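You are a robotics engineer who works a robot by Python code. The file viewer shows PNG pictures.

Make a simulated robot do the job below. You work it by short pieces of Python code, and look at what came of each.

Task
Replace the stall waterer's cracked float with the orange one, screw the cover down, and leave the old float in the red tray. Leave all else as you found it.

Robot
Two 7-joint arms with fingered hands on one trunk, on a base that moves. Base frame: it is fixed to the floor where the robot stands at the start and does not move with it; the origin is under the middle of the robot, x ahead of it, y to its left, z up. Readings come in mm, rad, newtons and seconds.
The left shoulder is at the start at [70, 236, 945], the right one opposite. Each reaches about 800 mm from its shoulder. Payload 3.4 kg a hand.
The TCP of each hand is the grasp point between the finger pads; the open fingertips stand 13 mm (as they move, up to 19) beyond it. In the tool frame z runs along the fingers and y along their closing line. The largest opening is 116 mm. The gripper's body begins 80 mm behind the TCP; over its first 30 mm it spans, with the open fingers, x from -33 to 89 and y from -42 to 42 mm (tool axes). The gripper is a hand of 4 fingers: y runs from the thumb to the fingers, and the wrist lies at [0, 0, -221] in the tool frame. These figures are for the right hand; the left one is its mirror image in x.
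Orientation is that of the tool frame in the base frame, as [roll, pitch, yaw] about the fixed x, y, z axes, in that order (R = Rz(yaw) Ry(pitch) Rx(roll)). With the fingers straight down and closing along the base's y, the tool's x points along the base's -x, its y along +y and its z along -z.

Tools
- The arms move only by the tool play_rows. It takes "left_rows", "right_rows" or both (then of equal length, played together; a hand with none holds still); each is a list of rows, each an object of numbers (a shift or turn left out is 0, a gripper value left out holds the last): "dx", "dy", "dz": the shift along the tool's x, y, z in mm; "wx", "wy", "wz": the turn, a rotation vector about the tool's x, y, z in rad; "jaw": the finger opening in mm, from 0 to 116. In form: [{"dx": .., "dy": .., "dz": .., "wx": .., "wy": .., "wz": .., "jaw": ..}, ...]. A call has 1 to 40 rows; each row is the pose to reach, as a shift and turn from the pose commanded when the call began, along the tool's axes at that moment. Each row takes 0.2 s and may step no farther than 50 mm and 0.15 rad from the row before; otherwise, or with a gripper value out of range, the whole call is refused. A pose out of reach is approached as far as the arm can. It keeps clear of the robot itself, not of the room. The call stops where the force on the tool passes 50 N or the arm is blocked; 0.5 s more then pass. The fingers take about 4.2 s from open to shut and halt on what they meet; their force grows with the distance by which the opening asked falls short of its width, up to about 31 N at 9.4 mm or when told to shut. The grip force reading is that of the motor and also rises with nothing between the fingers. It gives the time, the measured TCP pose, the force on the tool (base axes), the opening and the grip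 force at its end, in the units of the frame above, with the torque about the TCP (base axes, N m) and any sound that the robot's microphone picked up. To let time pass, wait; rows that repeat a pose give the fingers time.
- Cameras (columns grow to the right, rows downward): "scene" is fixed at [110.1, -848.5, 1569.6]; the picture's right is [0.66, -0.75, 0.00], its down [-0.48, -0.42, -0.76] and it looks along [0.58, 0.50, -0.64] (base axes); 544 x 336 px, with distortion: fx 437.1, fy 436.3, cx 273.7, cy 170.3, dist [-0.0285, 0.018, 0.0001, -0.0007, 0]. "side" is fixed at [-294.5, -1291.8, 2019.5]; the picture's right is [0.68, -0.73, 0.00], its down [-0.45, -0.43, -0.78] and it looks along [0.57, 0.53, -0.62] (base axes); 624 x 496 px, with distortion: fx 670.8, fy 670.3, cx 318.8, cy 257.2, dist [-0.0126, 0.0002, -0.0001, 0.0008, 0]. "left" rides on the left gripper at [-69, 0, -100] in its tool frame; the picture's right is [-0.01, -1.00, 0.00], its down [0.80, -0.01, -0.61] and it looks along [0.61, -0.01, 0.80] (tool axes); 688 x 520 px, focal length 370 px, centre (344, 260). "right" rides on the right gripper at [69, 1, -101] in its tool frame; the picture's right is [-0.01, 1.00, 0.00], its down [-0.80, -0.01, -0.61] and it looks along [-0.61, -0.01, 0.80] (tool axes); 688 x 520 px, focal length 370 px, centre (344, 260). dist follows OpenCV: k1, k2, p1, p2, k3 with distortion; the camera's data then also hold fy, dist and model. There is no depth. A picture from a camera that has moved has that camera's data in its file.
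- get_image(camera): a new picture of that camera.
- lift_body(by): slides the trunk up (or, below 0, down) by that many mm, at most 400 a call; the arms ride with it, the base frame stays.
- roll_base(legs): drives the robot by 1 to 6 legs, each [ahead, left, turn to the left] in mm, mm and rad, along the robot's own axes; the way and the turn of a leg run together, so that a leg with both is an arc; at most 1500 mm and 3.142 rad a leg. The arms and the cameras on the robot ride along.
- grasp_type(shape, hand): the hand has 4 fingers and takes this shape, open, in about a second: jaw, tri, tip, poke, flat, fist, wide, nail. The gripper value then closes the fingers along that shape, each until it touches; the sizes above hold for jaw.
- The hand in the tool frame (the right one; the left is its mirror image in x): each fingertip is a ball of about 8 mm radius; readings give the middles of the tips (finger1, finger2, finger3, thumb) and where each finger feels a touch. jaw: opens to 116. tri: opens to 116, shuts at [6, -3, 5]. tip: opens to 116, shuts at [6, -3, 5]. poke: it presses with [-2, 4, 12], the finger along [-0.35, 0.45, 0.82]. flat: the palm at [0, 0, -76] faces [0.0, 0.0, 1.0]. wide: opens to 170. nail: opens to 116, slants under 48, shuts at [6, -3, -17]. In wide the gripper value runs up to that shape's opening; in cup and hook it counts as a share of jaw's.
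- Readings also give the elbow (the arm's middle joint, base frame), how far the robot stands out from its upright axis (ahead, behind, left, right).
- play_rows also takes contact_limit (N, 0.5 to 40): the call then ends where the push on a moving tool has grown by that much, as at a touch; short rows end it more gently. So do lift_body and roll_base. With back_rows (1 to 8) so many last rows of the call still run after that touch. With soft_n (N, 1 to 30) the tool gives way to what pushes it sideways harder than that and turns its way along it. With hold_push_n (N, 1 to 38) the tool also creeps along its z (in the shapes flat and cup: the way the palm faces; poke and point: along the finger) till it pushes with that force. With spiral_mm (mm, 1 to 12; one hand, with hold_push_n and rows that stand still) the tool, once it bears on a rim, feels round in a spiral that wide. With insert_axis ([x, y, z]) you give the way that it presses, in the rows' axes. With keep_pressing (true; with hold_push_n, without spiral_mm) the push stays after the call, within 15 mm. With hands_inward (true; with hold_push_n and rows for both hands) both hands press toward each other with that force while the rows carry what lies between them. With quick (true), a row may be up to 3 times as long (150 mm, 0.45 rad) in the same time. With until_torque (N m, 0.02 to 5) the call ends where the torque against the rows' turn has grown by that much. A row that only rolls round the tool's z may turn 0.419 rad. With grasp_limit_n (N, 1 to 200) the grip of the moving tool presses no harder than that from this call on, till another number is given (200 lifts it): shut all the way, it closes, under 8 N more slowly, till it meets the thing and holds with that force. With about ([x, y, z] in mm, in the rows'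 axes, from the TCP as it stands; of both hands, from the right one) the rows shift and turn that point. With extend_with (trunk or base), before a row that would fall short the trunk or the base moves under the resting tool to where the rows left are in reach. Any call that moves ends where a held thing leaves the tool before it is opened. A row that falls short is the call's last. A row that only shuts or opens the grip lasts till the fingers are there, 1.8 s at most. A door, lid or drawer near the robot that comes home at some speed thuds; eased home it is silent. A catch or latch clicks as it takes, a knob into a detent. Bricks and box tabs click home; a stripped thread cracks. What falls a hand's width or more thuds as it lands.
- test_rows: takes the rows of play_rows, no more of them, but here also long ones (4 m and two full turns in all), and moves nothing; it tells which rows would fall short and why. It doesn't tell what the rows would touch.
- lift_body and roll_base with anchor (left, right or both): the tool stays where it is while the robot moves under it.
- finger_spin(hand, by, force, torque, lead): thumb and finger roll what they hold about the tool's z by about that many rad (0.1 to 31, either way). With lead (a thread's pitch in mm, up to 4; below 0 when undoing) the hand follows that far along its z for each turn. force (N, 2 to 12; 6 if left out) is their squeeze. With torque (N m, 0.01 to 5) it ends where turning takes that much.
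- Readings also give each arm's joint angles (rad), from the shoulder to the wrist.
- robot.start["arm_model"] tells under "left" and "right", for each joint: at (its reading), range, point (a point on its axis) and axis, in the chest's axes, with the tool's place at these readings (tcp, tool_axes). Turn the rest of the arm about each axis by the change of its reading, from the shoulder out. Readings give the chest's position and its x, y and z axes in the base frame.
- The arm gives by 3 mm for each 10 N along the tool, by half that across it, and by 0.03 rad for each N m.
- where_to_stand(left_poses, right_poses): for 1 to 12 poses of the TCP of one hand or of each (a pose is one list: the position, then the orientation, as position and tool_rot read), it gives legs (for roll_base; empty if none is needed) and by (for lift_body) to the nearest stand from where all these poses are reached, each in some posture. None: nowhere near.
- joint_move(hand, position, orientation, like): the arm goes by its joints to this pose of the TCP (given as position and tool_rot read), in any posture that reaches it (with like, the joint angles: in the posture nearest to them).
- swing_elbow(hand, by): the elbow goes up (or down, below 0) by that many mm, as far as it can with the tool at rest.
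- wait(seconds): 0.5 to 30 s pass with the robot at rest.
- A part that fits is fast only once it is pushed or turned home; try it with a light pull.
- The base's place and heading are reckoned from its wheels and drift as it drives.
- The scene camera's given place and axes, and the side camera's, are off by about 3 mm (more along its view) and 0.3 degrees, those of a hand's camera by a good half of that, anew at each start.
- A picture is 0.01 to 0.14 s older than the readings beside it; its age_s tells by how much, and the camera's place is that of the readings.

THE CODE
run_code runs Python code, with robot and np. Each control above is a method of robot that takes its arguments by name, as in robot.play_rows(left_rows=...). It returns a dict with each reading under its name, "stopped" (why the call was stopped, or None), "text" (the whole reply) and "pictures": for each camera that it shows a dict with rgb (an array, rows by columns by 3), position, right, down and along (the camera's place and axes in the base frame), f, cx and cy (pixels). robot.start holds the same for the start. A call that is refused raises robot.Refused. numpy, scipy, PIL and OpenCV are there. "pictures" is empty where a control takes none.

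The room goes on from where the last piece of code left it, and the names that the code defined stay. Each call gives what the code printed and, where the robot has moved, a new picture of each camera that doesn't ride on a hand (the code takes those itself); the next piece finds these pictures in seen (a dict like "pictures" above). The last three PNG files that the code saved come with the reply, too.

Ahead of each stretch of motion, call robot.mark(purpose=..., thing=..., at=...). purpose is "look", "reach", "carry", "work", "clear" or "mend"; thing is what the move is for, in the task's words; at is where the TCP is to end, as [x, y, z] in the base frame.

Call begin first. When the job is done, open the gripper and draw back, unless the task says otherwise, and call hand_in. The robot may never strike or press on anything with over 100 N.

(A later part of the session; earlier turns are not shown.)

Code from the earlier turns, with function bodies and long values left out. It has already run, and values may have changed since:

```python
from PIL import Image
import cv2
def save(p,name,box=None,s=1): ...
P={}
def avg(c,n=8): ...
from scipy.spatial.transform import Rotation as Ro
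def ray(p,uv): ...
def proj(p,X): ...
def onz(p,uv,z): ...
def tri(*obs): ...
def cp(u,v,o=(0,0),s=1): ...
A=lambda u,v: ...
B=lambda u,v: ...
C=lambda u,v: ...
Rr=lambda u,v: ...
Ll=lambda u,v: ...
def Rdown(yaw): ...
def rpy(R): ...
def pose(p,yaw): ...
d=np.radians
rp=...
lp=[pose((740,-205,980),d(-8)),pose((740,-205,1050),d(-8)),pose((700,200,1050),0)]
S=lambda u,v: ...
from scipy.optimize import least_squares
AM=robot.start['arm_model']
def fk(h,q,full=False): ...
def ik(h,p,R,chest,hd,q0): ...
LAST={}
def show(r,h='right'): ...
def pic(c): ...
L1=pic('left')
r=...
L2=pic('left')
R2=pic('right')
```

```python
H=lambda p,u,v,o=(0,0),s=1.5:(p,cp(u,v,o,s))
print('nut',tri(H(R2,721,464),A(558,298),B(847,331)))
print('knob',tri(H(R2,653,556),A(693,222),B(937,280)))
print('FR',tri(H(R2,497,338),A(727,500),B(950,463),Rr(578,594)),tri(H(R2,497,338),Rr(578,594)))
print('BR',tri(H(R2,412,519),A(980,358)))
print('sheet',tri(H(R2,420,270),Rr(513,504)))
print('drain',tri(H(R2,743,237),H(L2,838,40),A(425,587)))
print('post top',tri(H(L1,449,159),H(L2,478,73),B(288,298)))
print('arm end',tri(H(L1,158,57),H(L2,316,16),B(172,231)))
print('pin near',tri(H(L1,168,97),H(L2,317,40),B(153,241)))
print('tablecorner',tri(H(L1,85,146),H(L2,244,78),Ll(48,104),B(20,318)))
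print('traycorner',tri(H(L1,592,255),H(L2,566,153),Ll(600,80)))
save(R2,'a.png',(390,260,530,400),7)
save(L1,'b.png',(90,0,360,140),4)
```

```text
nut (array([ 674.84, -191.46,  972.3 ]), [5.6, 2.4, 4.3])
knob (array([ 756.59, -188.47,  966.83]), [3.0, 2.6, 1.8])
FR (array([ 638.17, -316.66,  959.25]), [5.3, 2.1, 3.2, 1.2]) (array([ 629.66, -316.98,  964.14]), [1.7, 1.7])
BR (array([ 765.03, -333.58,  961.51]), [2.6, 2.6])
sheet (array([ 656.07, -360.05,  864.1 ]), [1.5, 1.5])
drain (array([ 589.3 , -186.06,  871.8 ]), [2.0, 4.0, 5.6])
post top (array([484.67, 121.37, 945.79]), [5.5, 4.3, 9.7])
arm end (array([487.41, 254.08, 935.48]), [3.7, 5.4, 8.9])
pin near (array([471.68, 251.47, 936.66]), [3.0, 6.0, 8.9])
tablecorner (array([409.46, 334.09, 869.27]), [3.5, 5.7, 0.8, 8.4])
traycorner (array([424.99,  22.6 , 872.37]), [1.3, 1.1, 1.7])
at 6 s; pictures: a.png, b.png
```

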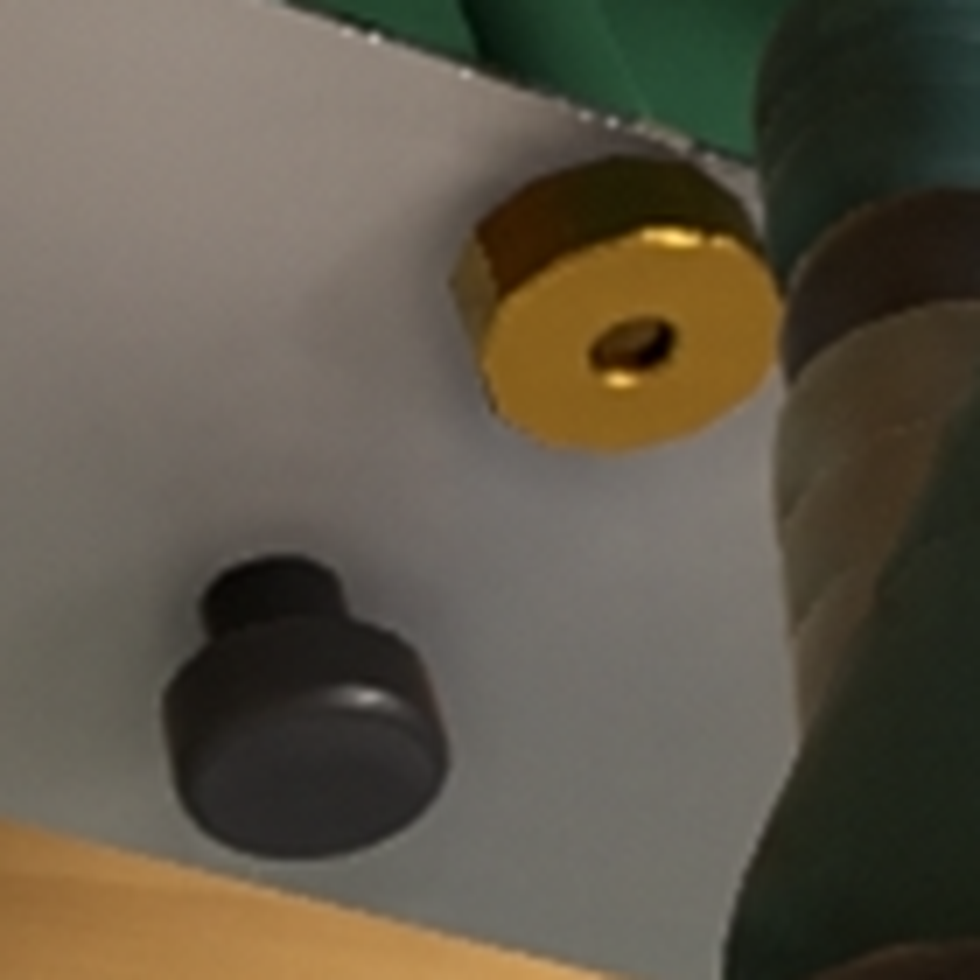

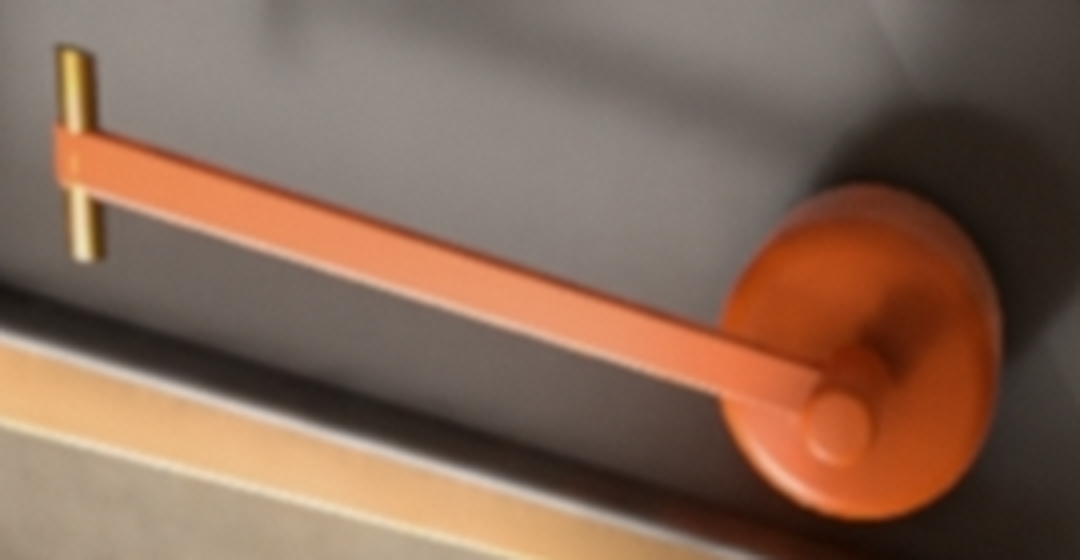

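```python
from scipy.spatial.transform import Slerp
from scipy.interpolate import PchipInterpolator
def cur(h='right'):
    return np.array(LAST[h+'_position'],float),Ro.from_euler('xyz',LAST[h+'_tool_rot']).as_matrix()
def mkrows(wps,R1=None,jaw=None,h='right',step=40,rstep=0.13,rspan=(0,1),jspan=(0,1),nmin=1,ease=True):
    p0,R0=cur(h)
    if R1 is None: R1=R0
    pts=np.array([p0]+[np.array(w,float) for w in wps])
    s=np.r_[0,np.cumsum(np.maximum(np.linalg.norm(np.diff(pts,axis=0),axis=1),1e-3))]
    f=PchipInterpolator(s/s[-1],pts)
    w=Ro.from_matrix(R0.T@R1).as_rotvec();j0=min(LAST[h+'_opening'],116)
    for n in range(nmin,41):
        t=np.arange(n+1)/n
        u=0.5*t+0.5*(3*t**2-2*t**3) if ease else t
        Pp=f(u);ur=np.clip((u-rspan[0])/(rspan[1]-rspan[0]),0,1)
        if np.linalg.norm(np.diff(Pp,axis=0),axis=1).max()<=step and np.diff(ur).max()*np.linalg.norm(w)<=rstep: break
    rows=[]
    for i in range(1,n+1):
        dd=R0.T@(Pp[i]-p0);ww=w*ur[i]
        row=dict(dx=dd[0],dy=dd[1],dz=dd[2],wx=ww[0],wy=ww[1],wz=ww[2])
        if jaw is not None: row['jaw']=j0+(jaw-j0)*np.clip((t[i]-jspan[0])/(jspan[1]-jspan[0]),0,1)
        rows.append({k:float(v) for k,v in row.items()})
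    return rows
def go(wps,R1=None,jaw=None,h='right',kw={},**a):
    rows=mkrows(wps,R1,jaw,h,**a)
    r=robot.play_rows(**{h+'_rows':rows},**kw);show(r,h);extra(r);return r
KNOWN=set(robot.start.keys())
def extra(r):
    e={k:v for k,v in r.items() if k not in KNOWN}
    if e: print('   extra',e)
def tips(h='right'):
    p,R=cur(h);return np.array(LAST[h+'_fingertips'])@R.T+p
robot.mark(purpose='reach',thing="the cover's thumb nut",at=[675,-190,1015])
r=robot.grasp_type(shape='tip',hand='right');show(r);print(r['right_fingertips'])
print(robot.test_rows(right_rows=mkrows([(650,-225,1045),(675,-190,1015)],Rdown(d(15)),50))['text'])
r=go([(650,-225,1045),(675,-190,1015)],Rdown(d(15)),50,step=28,jspan=(0,0.3))
print(r['right_fingertips'],r['right_joint angles'])
R3=pic('right');save(R3,'a.png',s=1.5)
```

```text
t 7.1 stop: None | pos [570.7, -322.7, 1070.9] rot [3.139, -0.001, -2.878] F [-0.1, 0.1, 0.1] T [-0.01, -0.01, -0.01] open 116.0 grip 0.0
[[19.0, 65.8, 4.7], [-19.5, 65.9, 4.9], [-18.8, -67.1, 4.4], [19.3, -66.4, 6.0]]
every row is in reach
right fingertips at the last pose, as now bent (base frame): [[638.0, -130.0, 1010.0], [675.0, -120.0, 1010.0], [709.0, -248.0, 1011.0], [673.0, -257.0, 1011.0]]
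t 9.9 stop: None | pos [674.9, -187.7, 1015.6] rot [3.139, -0.001, -2.878] F [-0.3, -0.7, -0.3] T [-0.02, -0.02, 0.01] open 49.6 grip 0.0
   extra {"right joints allow a turn about the tool's z of": [0.873, -5.236]}
[[18.8, 32.7, 4.7], [-19.1, 33.0, 4.9], [-18.9, -32.6, 4.7], [19.7, -33.2, 3.5]] [-0.841, 2.454, 0.684, 1.632, -1.016, 1.222, 2.164]
at 10 s; pictures: scene, side, a.png
```

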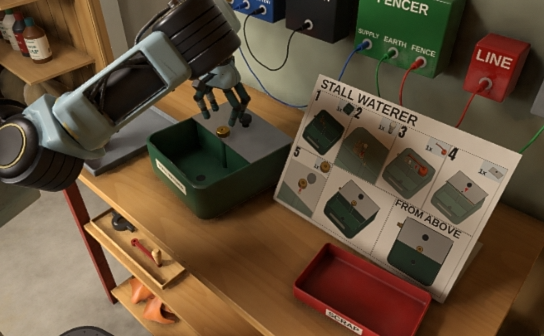

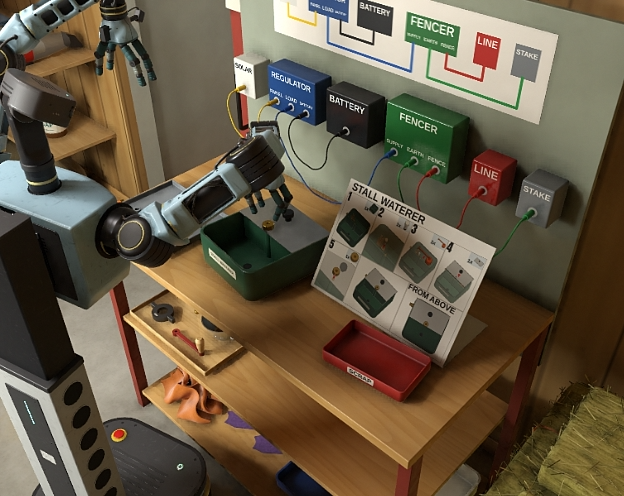

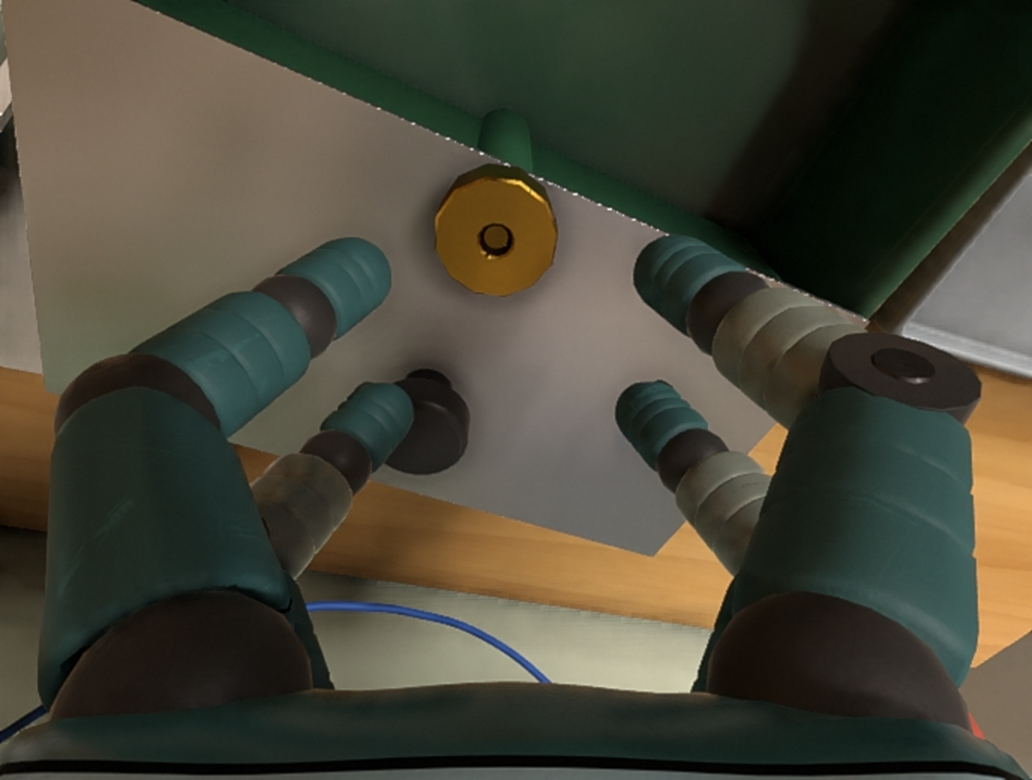

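```python
save(R3,'a.png',(280,100,380,210),9)
save(R3,'b.png',(240,230,340,330),9)
print('nut',tri(H(R2,633,348,(390,260),7),H(R3,496,238)))
print('knob',tri(H(R2,308,775,(390,260),7),H(R3,424,431)))
print({k:v for k,v in R3.items() if k!='rgb'})
```

```text
nut (array([ 663.36, -195.77,  977.76]), [0.4, 0.4])
knob (array([ 731.59, -203.79,  982.14]), [1.3, 1.3])
{'position': array([ 607.6, -205. , 1116.7]), 'right': array([-0.25,  0.97,  0.  ]), 'down': array([0.77, 0.2 , 0.61]), 'along': array([ 0.59,  0.16, -0.8 ]), 'f': 370.3, 'cx': 344.0, 'cy': 260.0, 'age_s': 0.044}
at 10 s; pictures: a.png, b.png
```

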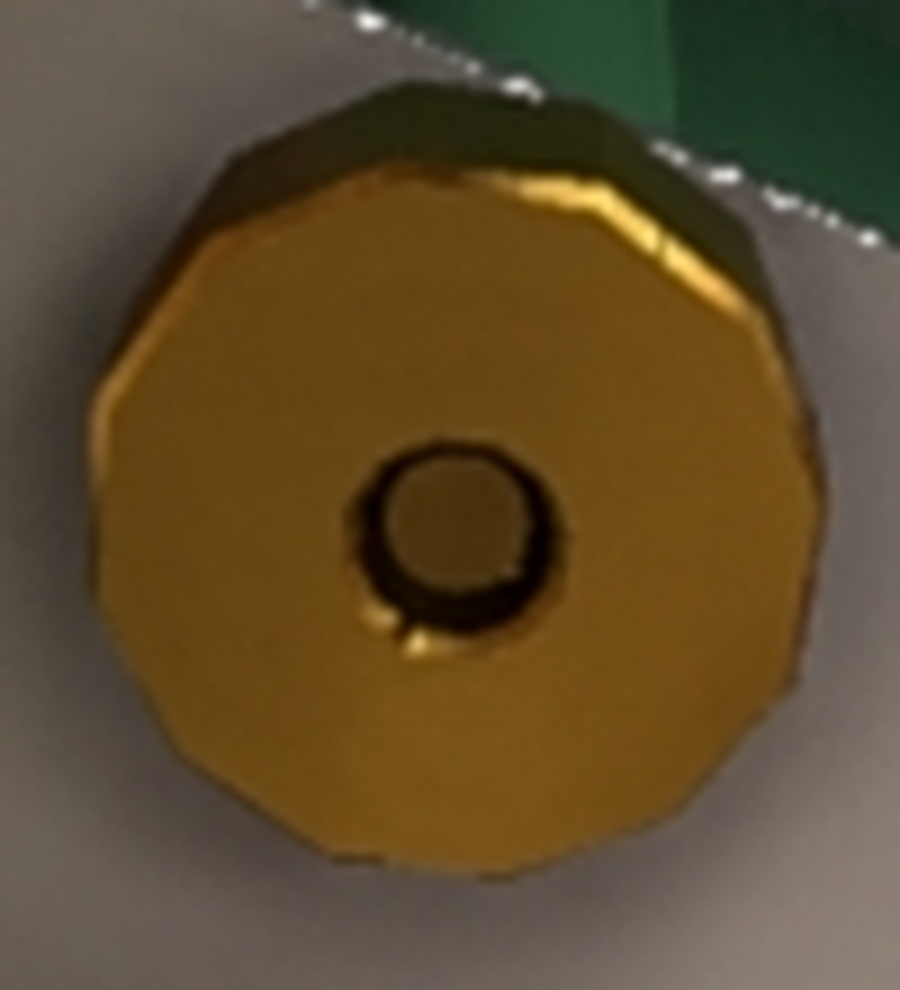

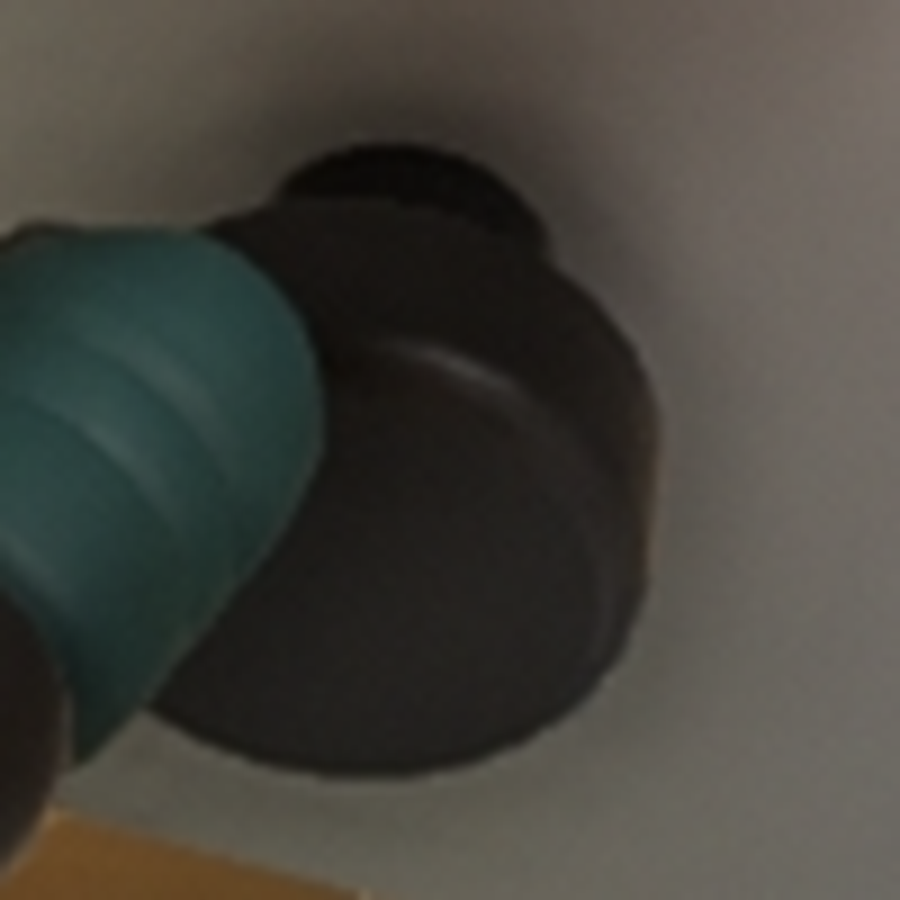

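```python
V=[(385,160),(600,180),(765,320),(826,505),(798,688),(672,822),(505,880),(328,858),(180,755),(97,593),(92,405),(205,245)]
X=np.array([onz(*H(R3,u,v,(280,100),9),977.3) for u,v in V]);c=X.mean(0);print(c,np.linalg.norm(X-c,axis=1),np.degrees(np.arctan2(*(X-c)[:,1::-1].T)))
def vert(p,uv,xy):
    o,v=ray(p,uv);t=(np.array(xy[:2])-o[:2])@v[:2]/(v[:2]@v[:2]);return o+t*v
print('nut bottom',vert(*H(R3,405,80,(280,100),9),X[0]),vert(*H(R3,595,102,(280,100),9),X[1]),vert(*H(R3,235,158,(280,100),9),X[-1]))
print('nut bottom R2',[ (z,proj(R2,[*X[-1][:2],z])[0]*7-np.array([390,260])*7+3) for z in (977.3,966,964,962)])
for z in (958,960,962,964,966):
    a=onz(*H(R2,497,338),z);b=onz(*H(R2,746,422),z);e=onz(*H(R3,135,2),z);f=onz(*H(R3,870,319),z)
    n=np.cross(f-e,[0,0,1]);n/=np.linalg.norm(n)
    print(z,(a-e)@n,(b-e)@n,'FR',a,'FL',f,'BL',onz(*H(R3,654,556),z),'BR',onz(*H(R3,47,393),z),onz(*H(R2,412,519),z))
print(tri(H(R3,47,393),H(R2,412,519)))
for z in (982,986,990):
  K=np.array([onz(*H(R3,u,v,(240,230),9),z) for u,v in [(150,708),(250,758),(370,778),(500,755),(600,685),(645,590),(600,440),(500,365),(400,335)]])
  s=least_squares(lambda q:np.linalg.norm(K[:,:2]-q[:2],axis=1)-q[2],[730,-204,14]);print(z,s.x)
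  K=np.array([onz(*H(R2,u,v,(390,260),7),z) for u,v in [(175,780),(210,835),(300,860),(390,835),(450,765),(360,688),(250,695)]])
  s=least_squares(lambda q:np.linalg.norm(K[:,:2]-q[:2],axis=1)-q[2],[730,-204,14]);print('  ',s.x)
print(proj(R3,tips())*1.5)
```

```text
[ 663.89 -195.5   977.3 ] [16.58 16.8  16.48 16.21 16.61 16.4  16.3  16.27 16.07 15.93 16.51 16.4 ] [-156.85  172.68  141.39  111.18   81.07   50.82   21.51   -7.9   -37.65  -67.84  -97.83 -127.8 ]
nut bottom [ 648.62 -201.66  965.45] [ 647.26 -193.48  966.12] [ 653.85 -208.19  964.98]
nut bottom R2 [(977.3, array([564.19, 253.48])), (966, array([534.41, 179.72])), (964, array([529.35, 167.18])), (962, array([524.34, 154.78]))]
958 0.8041981295342026 -0.9989495172849329 FR [ 633.36 -314.55  958.  ] FL [666.98 -69.14 958.  ] BL [802.07 -87.64 958.  ] BR [ 767.51 -336.93  958.  ] [ 765.23 -333.83  958.  ]
960 0.13718194070315343 -1.6489628994510288 FR [ 632.15 -314.79  960.  ] FL [666.24 -70.85 960.  ] BL [799.62 -89.12 960.  ] BR [ 765.49 -335.26  960.  ] [ 762.77 -333.89  960.  ]
962 -0.5298342481278915 -2.2989762816169557 FR [ 630.93 -315.03  962.  ] FL [665.49 -72.56 962.  ] BL [797.17 -90.59 962.  ] BR [ 763.48 -333.6   962.  ] [ 760.31 -333.94  962.  ]
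964 -1.1968504369588218 -2.9489896637829935 FR [ 629.72 -315.27  964.  ] FL [664.74 -74.27 964.  ] BL [794.71 -92.07 964.  ] BR [ 761.46 -331.94  964.  ] [ 757.86 -334.    964.  ]
966 -1.8638666257898826 -3.5990030459490985 FR [ 628.5 -315.5  966. ] FL [663.99 -75.99 966.  ] BL [792.26 -93.55 966.  ] BR [ 759.45 -330.28  966.  ] [ 755.4  -334.06  966.  ]
(array([ 763.59, -334.04,  960.56]), [1.0, 1.0])
982 [ 733.7  -205.17   16.52]
   [ 733.29 -203.18   16.36]
986 [ 729.96 -205.17   16.03]
   [ 728.43 -206.09   16.02]
990 [ 726.21 -205.16   15.54]
   [ 723.56 -208.99   15.67]
[[670.83 273.99]
 [647.44 414.39]
 [383.16 416.24]
 [350.02 275.28]]
at 10 s; pictures: none, as the robot has not moved
```

```python
NUT=np.array([664.3,-195.5])
robot.mark(purpose='reach',thing="the cover's thumb nut",at=[*NUT,977])
r=go([(*NUT,994)],Rdown(d(-25)),30,step=10,jspan=(0,0.6))
print(r['right_fingertips'],r['right_joint angles'])
R4=pic('right');save(R4,'a.png',s=1.5)
def overlay(p,pts,name,box,s,col=(255,0,255)):
    im=Image.fromarray(np.asarray(p['rgb']).astype(np.uint8)).crop(box);im=np.array(im.resize((int(im.width*s),int(im.height*s)),Image.LANCZOS))
    for u,v in proj(p,pts): cv2.circle(im,(int(round((u-box[0]+.5)*s-.5)),int(round((v-box[1]+.5)*s-.5))),3,col,-1)
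    Image.fromarray(im).save(name)
overlay(R4,np.vstack([X,c,tips()]),'b.png',(250,130,440,320),5)
```

```text
t 11.7 stop: None | pos [665.4, -196.6, 993.4] rot [-3.136, -0.001, 2.704] F [0.0, 0.5, 0.0] T [0.01, 0.0, -0.02] open 29.6 grip 0.1
   extra {"right joints allow a turn about the tool's z of": [0.175, -5.934]}
[[18.4, 23.0, 4.9], [-18.8, 22.9, 5.3], [-19.0, -22.3, 5.6], [19.8, -22.5, 5.5]] [-0.785, 2.492, 0.546, 1.698, -0.969, 1.107, 2.852]
at 12 s; pictures: scene, side, a.png, b.png
```

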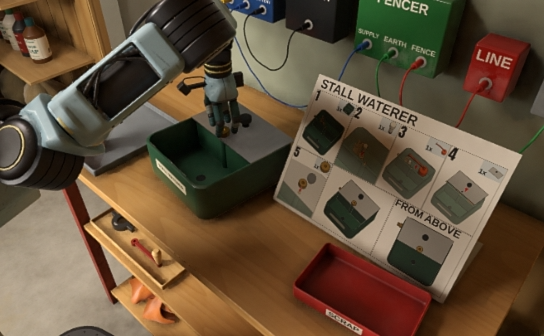

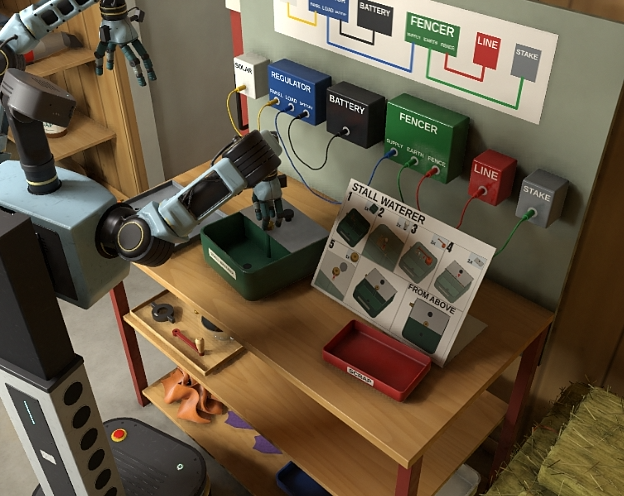

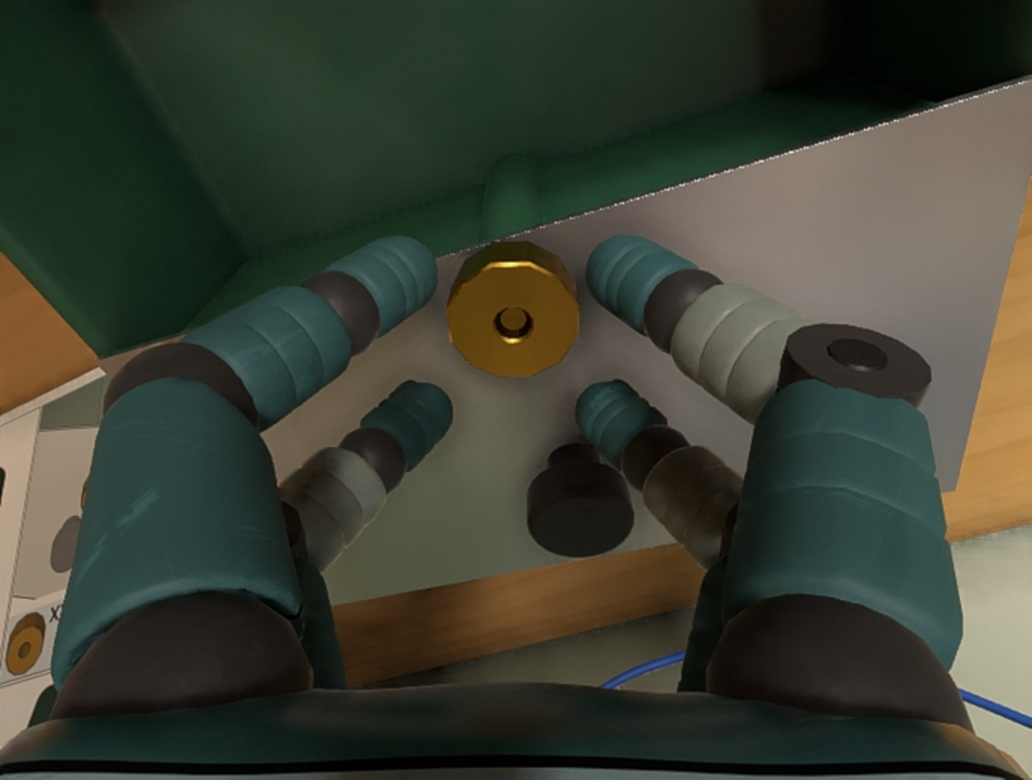

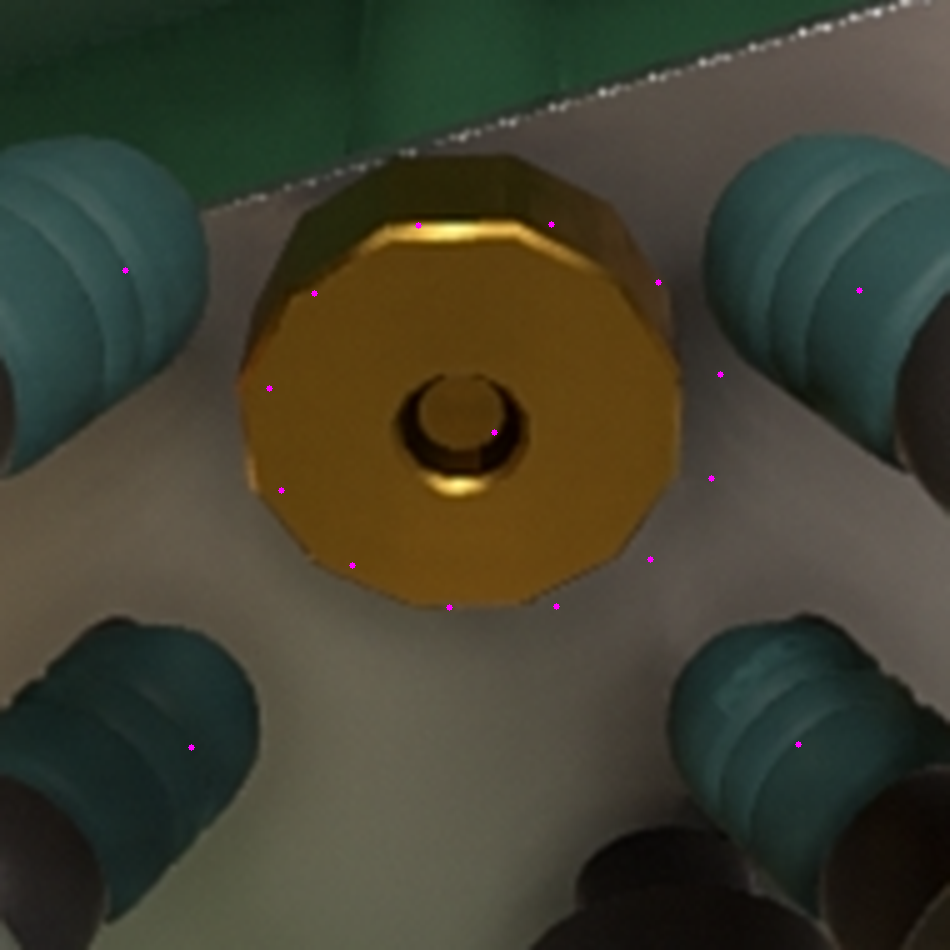

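```python
o2=H(R2,633,348,(390,260),7);o3=(R3,tuple(proj(R3,c)[0]));o4=H(R4,461,429,(250,130),5)
print(tri(o2,o3,o4),tri(o3,o4),tri(o2,o4))
for z in (970,972,974,976): print(z,onz(*o2,z),onz(*o3,z),onz(*o4,z))
print('BL',tri(H(R3,654,556),H(R4,956,491)))
print('knob',tri(H(R2,308,775,(390,260),7),H(R3,424,436),H(R4,581,520)))
print(r['text'])
```

```text
(array([ 662.56, -196.56,  979.09]), [0.4, 1.1, 1.0]) (array([ 661.08, -196.13,  982.08]), [0.9, 0.9]) (array([ 661.99, -197.18,  979.39]), [0.4, 0.4])
970 [ 670.25 -190.1   970.  ] [ 666.83 -195.01  970.  ] [ 666.5  -199.53  970.  ]
972 [ 668.59 -191.6   972.  ] [ 666.03 -195.14  972.  ] [ 665.45 -198.99  972.  ]
974 [ 666.94 -193.09  974.  ] [ 665.22 -195.28  974.  ] [ 664.4  -198.46  974.  ]
976 [ 665.28 -194.59  976.  ] [ 664.41 -195.42  976.  ] [ 663.35 -197.93  976.  ]
BL (array([791.63, -94.2 , 965.48]), [1.0, 1.0])
knob (array([ 728.96, -205.21,  985.23]), [0.9, 2.1, 1.6])
t: 11.7
left_position: [493.1, 93.2, 1368.4]
left_tool_rot: [3.141, 0.001, -2.878]
left_wrist_force: [0.9, 0.5, -1.1]
left_wrist_torque: [0.01, -0.03, 0.02]
left_opening: 116.1
left_grip_force: 0.0
left_shape: jaw
left_fingertips: [[-18.6, 66.6, 4.6], [19.0, 66.3, 5.2], [19.6, -66.7, 4.8], [-19.0, -65.9, 4.8]]
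left_joint angles: [2.714, 0.079, -2.159, 0.908, -0.44, 2.007, -0.84]
left_elbow: [248.8, 204.5, 1437.2]
right_position: [665.4, -196.6, 993.4]
right_tool_rot: [-3.136, -0.001, 2.704]
right_wrist_force: [0.0, 0.5, 0.0]
right_wrist_torque: [0.01, 0.0, -0.02]
right_opening: 29.6
right_grip_force: 0.1
right_shape: tip
right_fingertips: [[18.4, 23.0, 4.9], [-18.8, 22.9, 5.3], [-19.0, -22.3, 5.6], [19.8, -22.5, 5.5]]
right_joint angles: [-0.785, 2.492, 0.546, 1.698, -0.969, 1.107, 2.852]
right_elbow: [458.0, -386.3, 1339.3]
right joints allow a turn about the tool's z of: [0.175, -5.934]
trunk travel left (down, up): [-702.0, 238.0]
robot x, y, heading: [113.3, -76.1, 0.264]
stands out: [557.0, 263.0, 310.0, 468.0]
chest position: [120.4, -75.7, 1195.1]
chest axes: [[0.9653, 0.261, -0.0026], [-0.261, 0.9653, 0.0009], [0.0028, -0.0002, 1.0]]
at 12 s; pictures: none, as the robot has not moved
```

```python
NUT=np.array([663.0,-197.2])
r=go([(*NUT,988),(*NUT,975)],Rdown(d(-25)),None,step=3.5,kw=dict(contact_limit=3))
print(r['right_fingertips'],tips())
R5=pic('right');overlay(R5,np.vstack([[*NUT,978],cur()[0],tips()]),'b.png',(220,130,470,320),4)
```

```text
t 13.9 stop: stopped in row 7 (right hand): the force on the tool changed by as much as was asked; the commanded pose now lies on the row's line, as far along as the tool got | pos [662.0, -197.8, 978.2] rot [3.138, 0.003, 2.706] F [0.1, 0.9, -0.3] T [0.01, -0.03, 0.01] open 29.6 grip 0.0
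   extra {"right joints allow a turn about the tool's z of": [0.175, -5.934], 'stopped in row 7 (right hand)': "the force on the tool changed by as much as was asked; the commanded pose now lies on the row's line, as far along as the tool got"}
[[18.4, 23.0, 4.9], [-18.8, 22.9, 5.3], [-19.0, -22.3, 5.6], [19.8, -22.5, 5.5]] [[ 655.04 -169.17  973.33]
 [ 688.73 -184.96  973.04]
 [ 669.84 -226.02  972.58]
 [ 634.58 -209.83  972.56]]
at 14 s; pictures: scene, side, b.png
```

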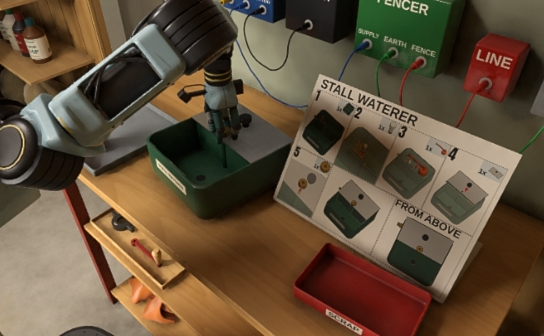

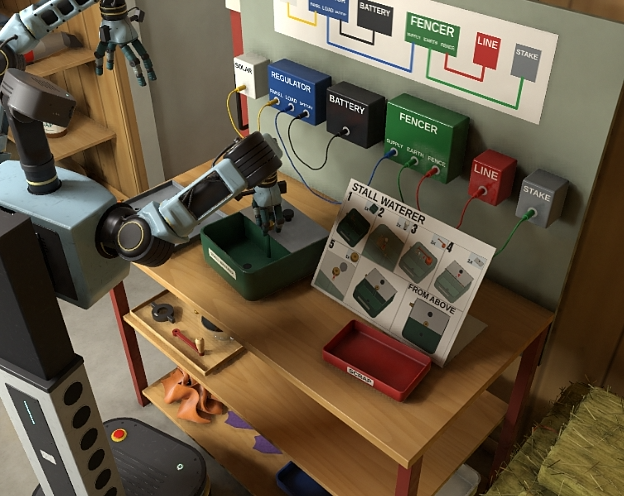

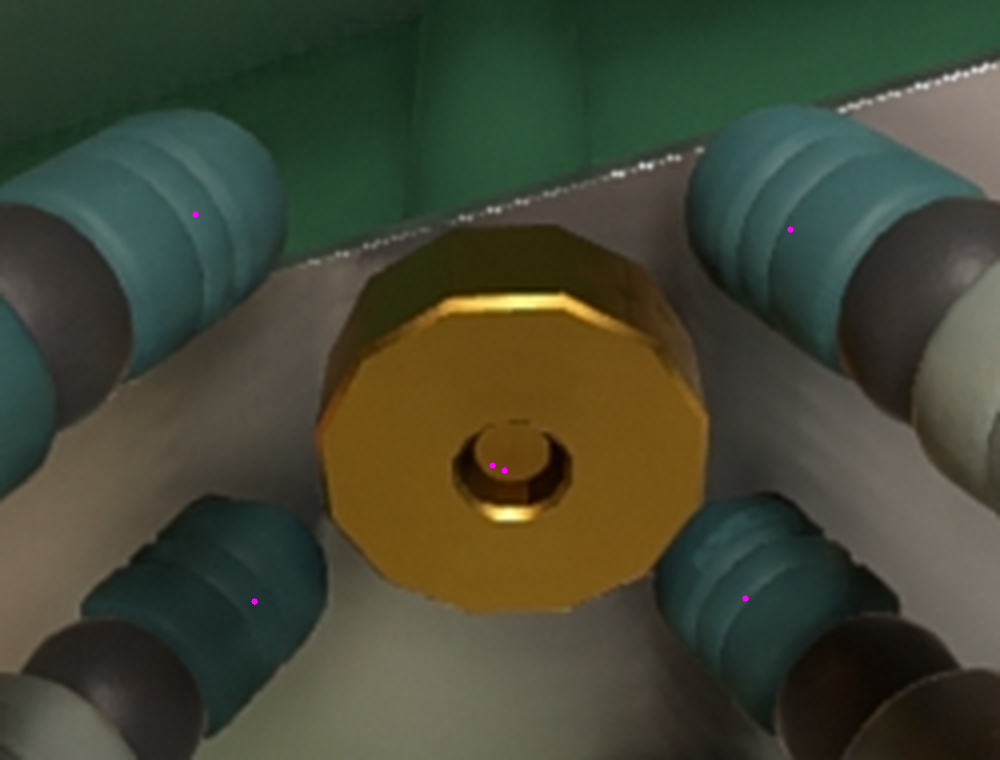

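```python
def extra(r):
    e={k:v for k,v in r.items() if k not in KNOWN and not k.startswith('stopped')}
    if e: print('   extra',e)
def pr(rows,**kw):
    r=robot.play_rows(right_rows=[{k:float(v) for k,v in x.items()} for x in rows],**kw);show(r);extra(r);return r
r=pr([dict(dy=1.7,dz=-0.2,jaw=22),dict(dy=1.7,dz=-0.2,jaw=0)],grasp_limit_n=14)
print(r['right_fingertips'])
R6=pic('right');overlay(R6,np.vstack([cur()[0],tips()]),'b.png',(220,130,470,320),4)
```

```text
t 16.2 stop: None | pos [663.2, -197.2, 976.5] rot [3.138, 0.003, 2.706] F [2.0, 0.2, -0.3] T [0.02, -0.02, -0.01] open 6.3 grip 14.2
   extra {'right_touch': [[14.0, 5.7, 4.6], [-14.0, 6.4, 3.4], [-14.2, -5.5, 5.4], [15.0, -6.5, 2.4]], "right joints allow a turn about the tool's z of": [0.175, -5.934]}
[[19.3, 8.0, 4.9], [-19.0, 9.2, 3.2], [-19.3, -8.5, 5.3], [19.3, -9.3, 2.7]]
at 16 s; pictures: scene, side, b.png
```

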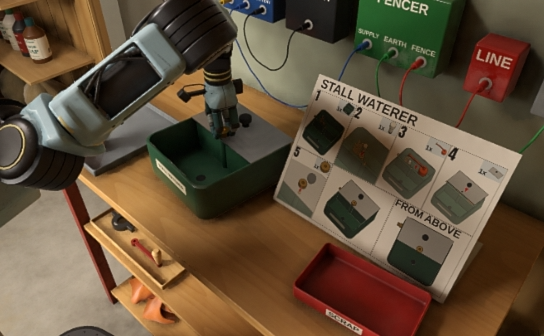

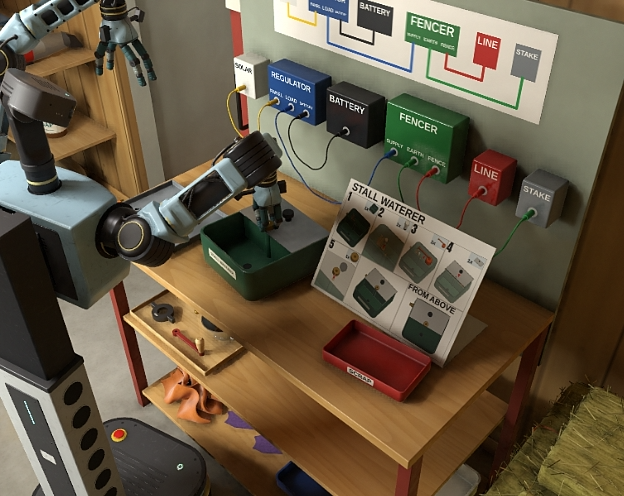

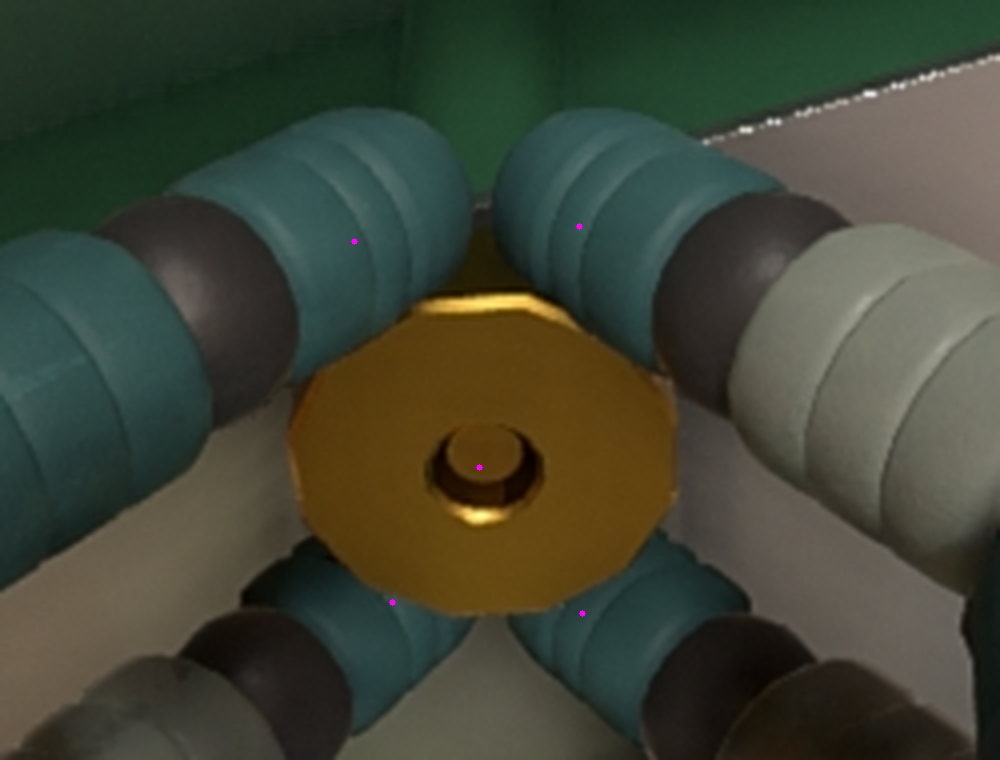

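```python
NUT0=cur()[0].copy()
robot.mark(purpose='work',thing="the cover's thumb nut",at=[663,-197,979])
r=pr([dict(wz=-a) for a in (0.1,0.25,0.45,0.7,1.0,1.3)])
print(r['right_fingertips'])
R7=pic('right');overlay(R7,np.vstack([cur()[0],tips()]),'b.png',(220,130,470,320),4)
COV=np.array([[629,-315.4,965],[664.3,-75.1,965],[792.5,-93.5,965],[758.5,-332.5,965]])
overlay(R7,np.vstack([COV,[729,-205,987]]),'a.png',(0,0,688,520),1.5)
```

```text
t 18.0 stop: None | pos [662.8, -197.2, 976.7] rot [-3.137, 0.004, -2.276] F [-0.2, 1.5, 0.0] T [0.0, 0.03, -0.03] open 5.9 grip 13.5
   extra {'right_touch': [[13.6, 5.6, 5.5], [-14.0, 5.9, 3.6], [-14.0, -5.6, 4.6], [14.5, -5.8, 2.9]], "right joints allow a turn about the tool's z of": [1.396, -4.712]}
[[19.3, 8.0, 4.9], [-19.0, 9.2, 3.2], [-18.7, -9.1, 4.4], [19.3, -9.3, 2.7]]
at 18 s; pictures: scene, side, b.png, a.png
```

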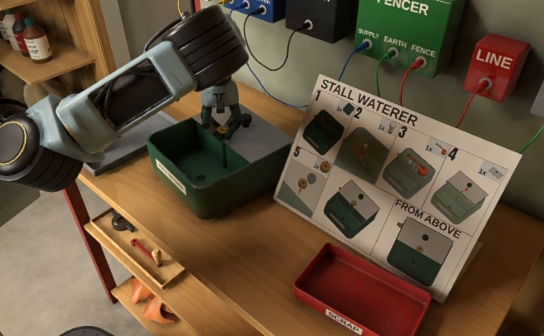

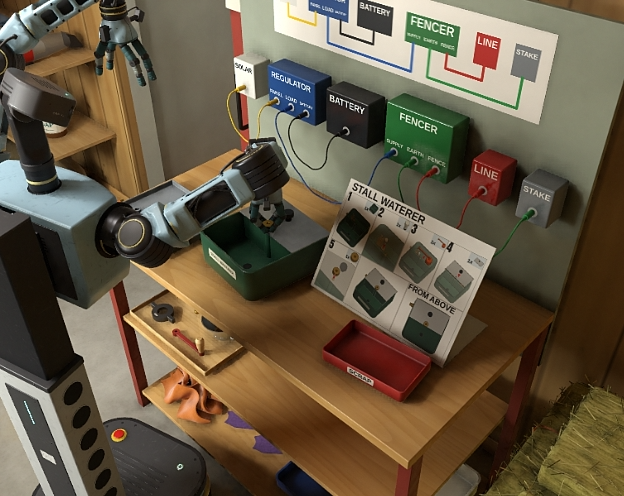

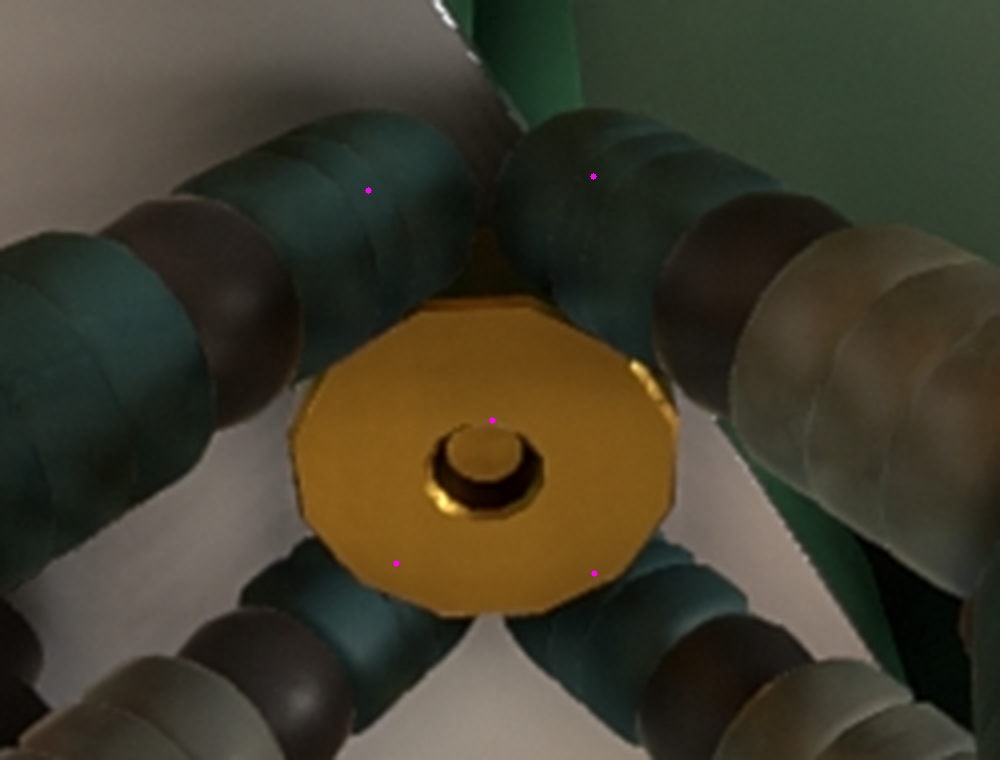

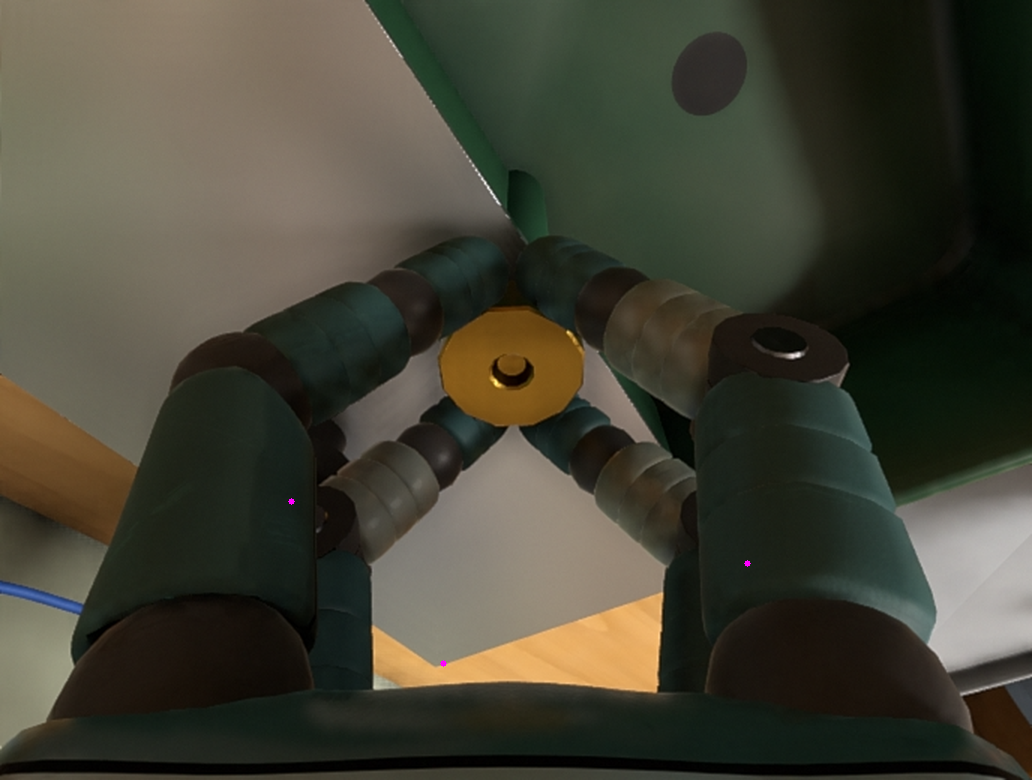

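```python
def pic(c):
    r=robot.get_image(camera=c);p=r['pictures'][c]
    p['rd']={k:v for k,v in r.items() if k not in('pictures','text')}
    return p
p=pic('right');print(p['rd'])
def spin(a,dz=0,st=0.36,**kw):
    n=int(np.ceil(abs(a)/st));return [dict(wz=a*i/n,dz=dz*i/n,**kw) for i in range(1,n+1)]
print(robot.test_rows(right_rows=spin(-4.46,-1.2))['text'])
try: r=pr(spin(-4.46,-1.2))
except robot.Refused as e:
    print(e); r=pr(spin(-4.46))
TURN=-5.76
R8=pic('right');save(R8,'b.png',(220,130,470,320),4)
overlay(R8,np.vstack([COV,[729,-205,987]]),'a.png',(0,0,688,520),1.5)
```

```text
{'stopped': None, 'taken': ''}
every row is in reach
right fingertips at the last pose, as now bent (base frame): [[657.0, -175.0, 973.0], [680.0, -206.0, 975.0], [665.0, -216.0, 973.0], [643.0, -185.0, 975.0]]
t 21.1 stop: None | pos [662.5, -196.4, 977.3] rot [3.136, -0.003, 2.181] F [2.2, -1.7, -0.5] T [-0.03, -0.02, -0.06] open 5.8 grip 13.8
   extra {'right_touch': [[13.7, 6.6, 5.7], [-14.3, 6.0, 3.3], [-14.2, -6.1, 4.4], [15.1, -6.7, 3.0]], "right joints allow a turn about the tool's z of": [5.934, -0.175]}
at 21 s; pictures: scene, side, b.png, a.png
```

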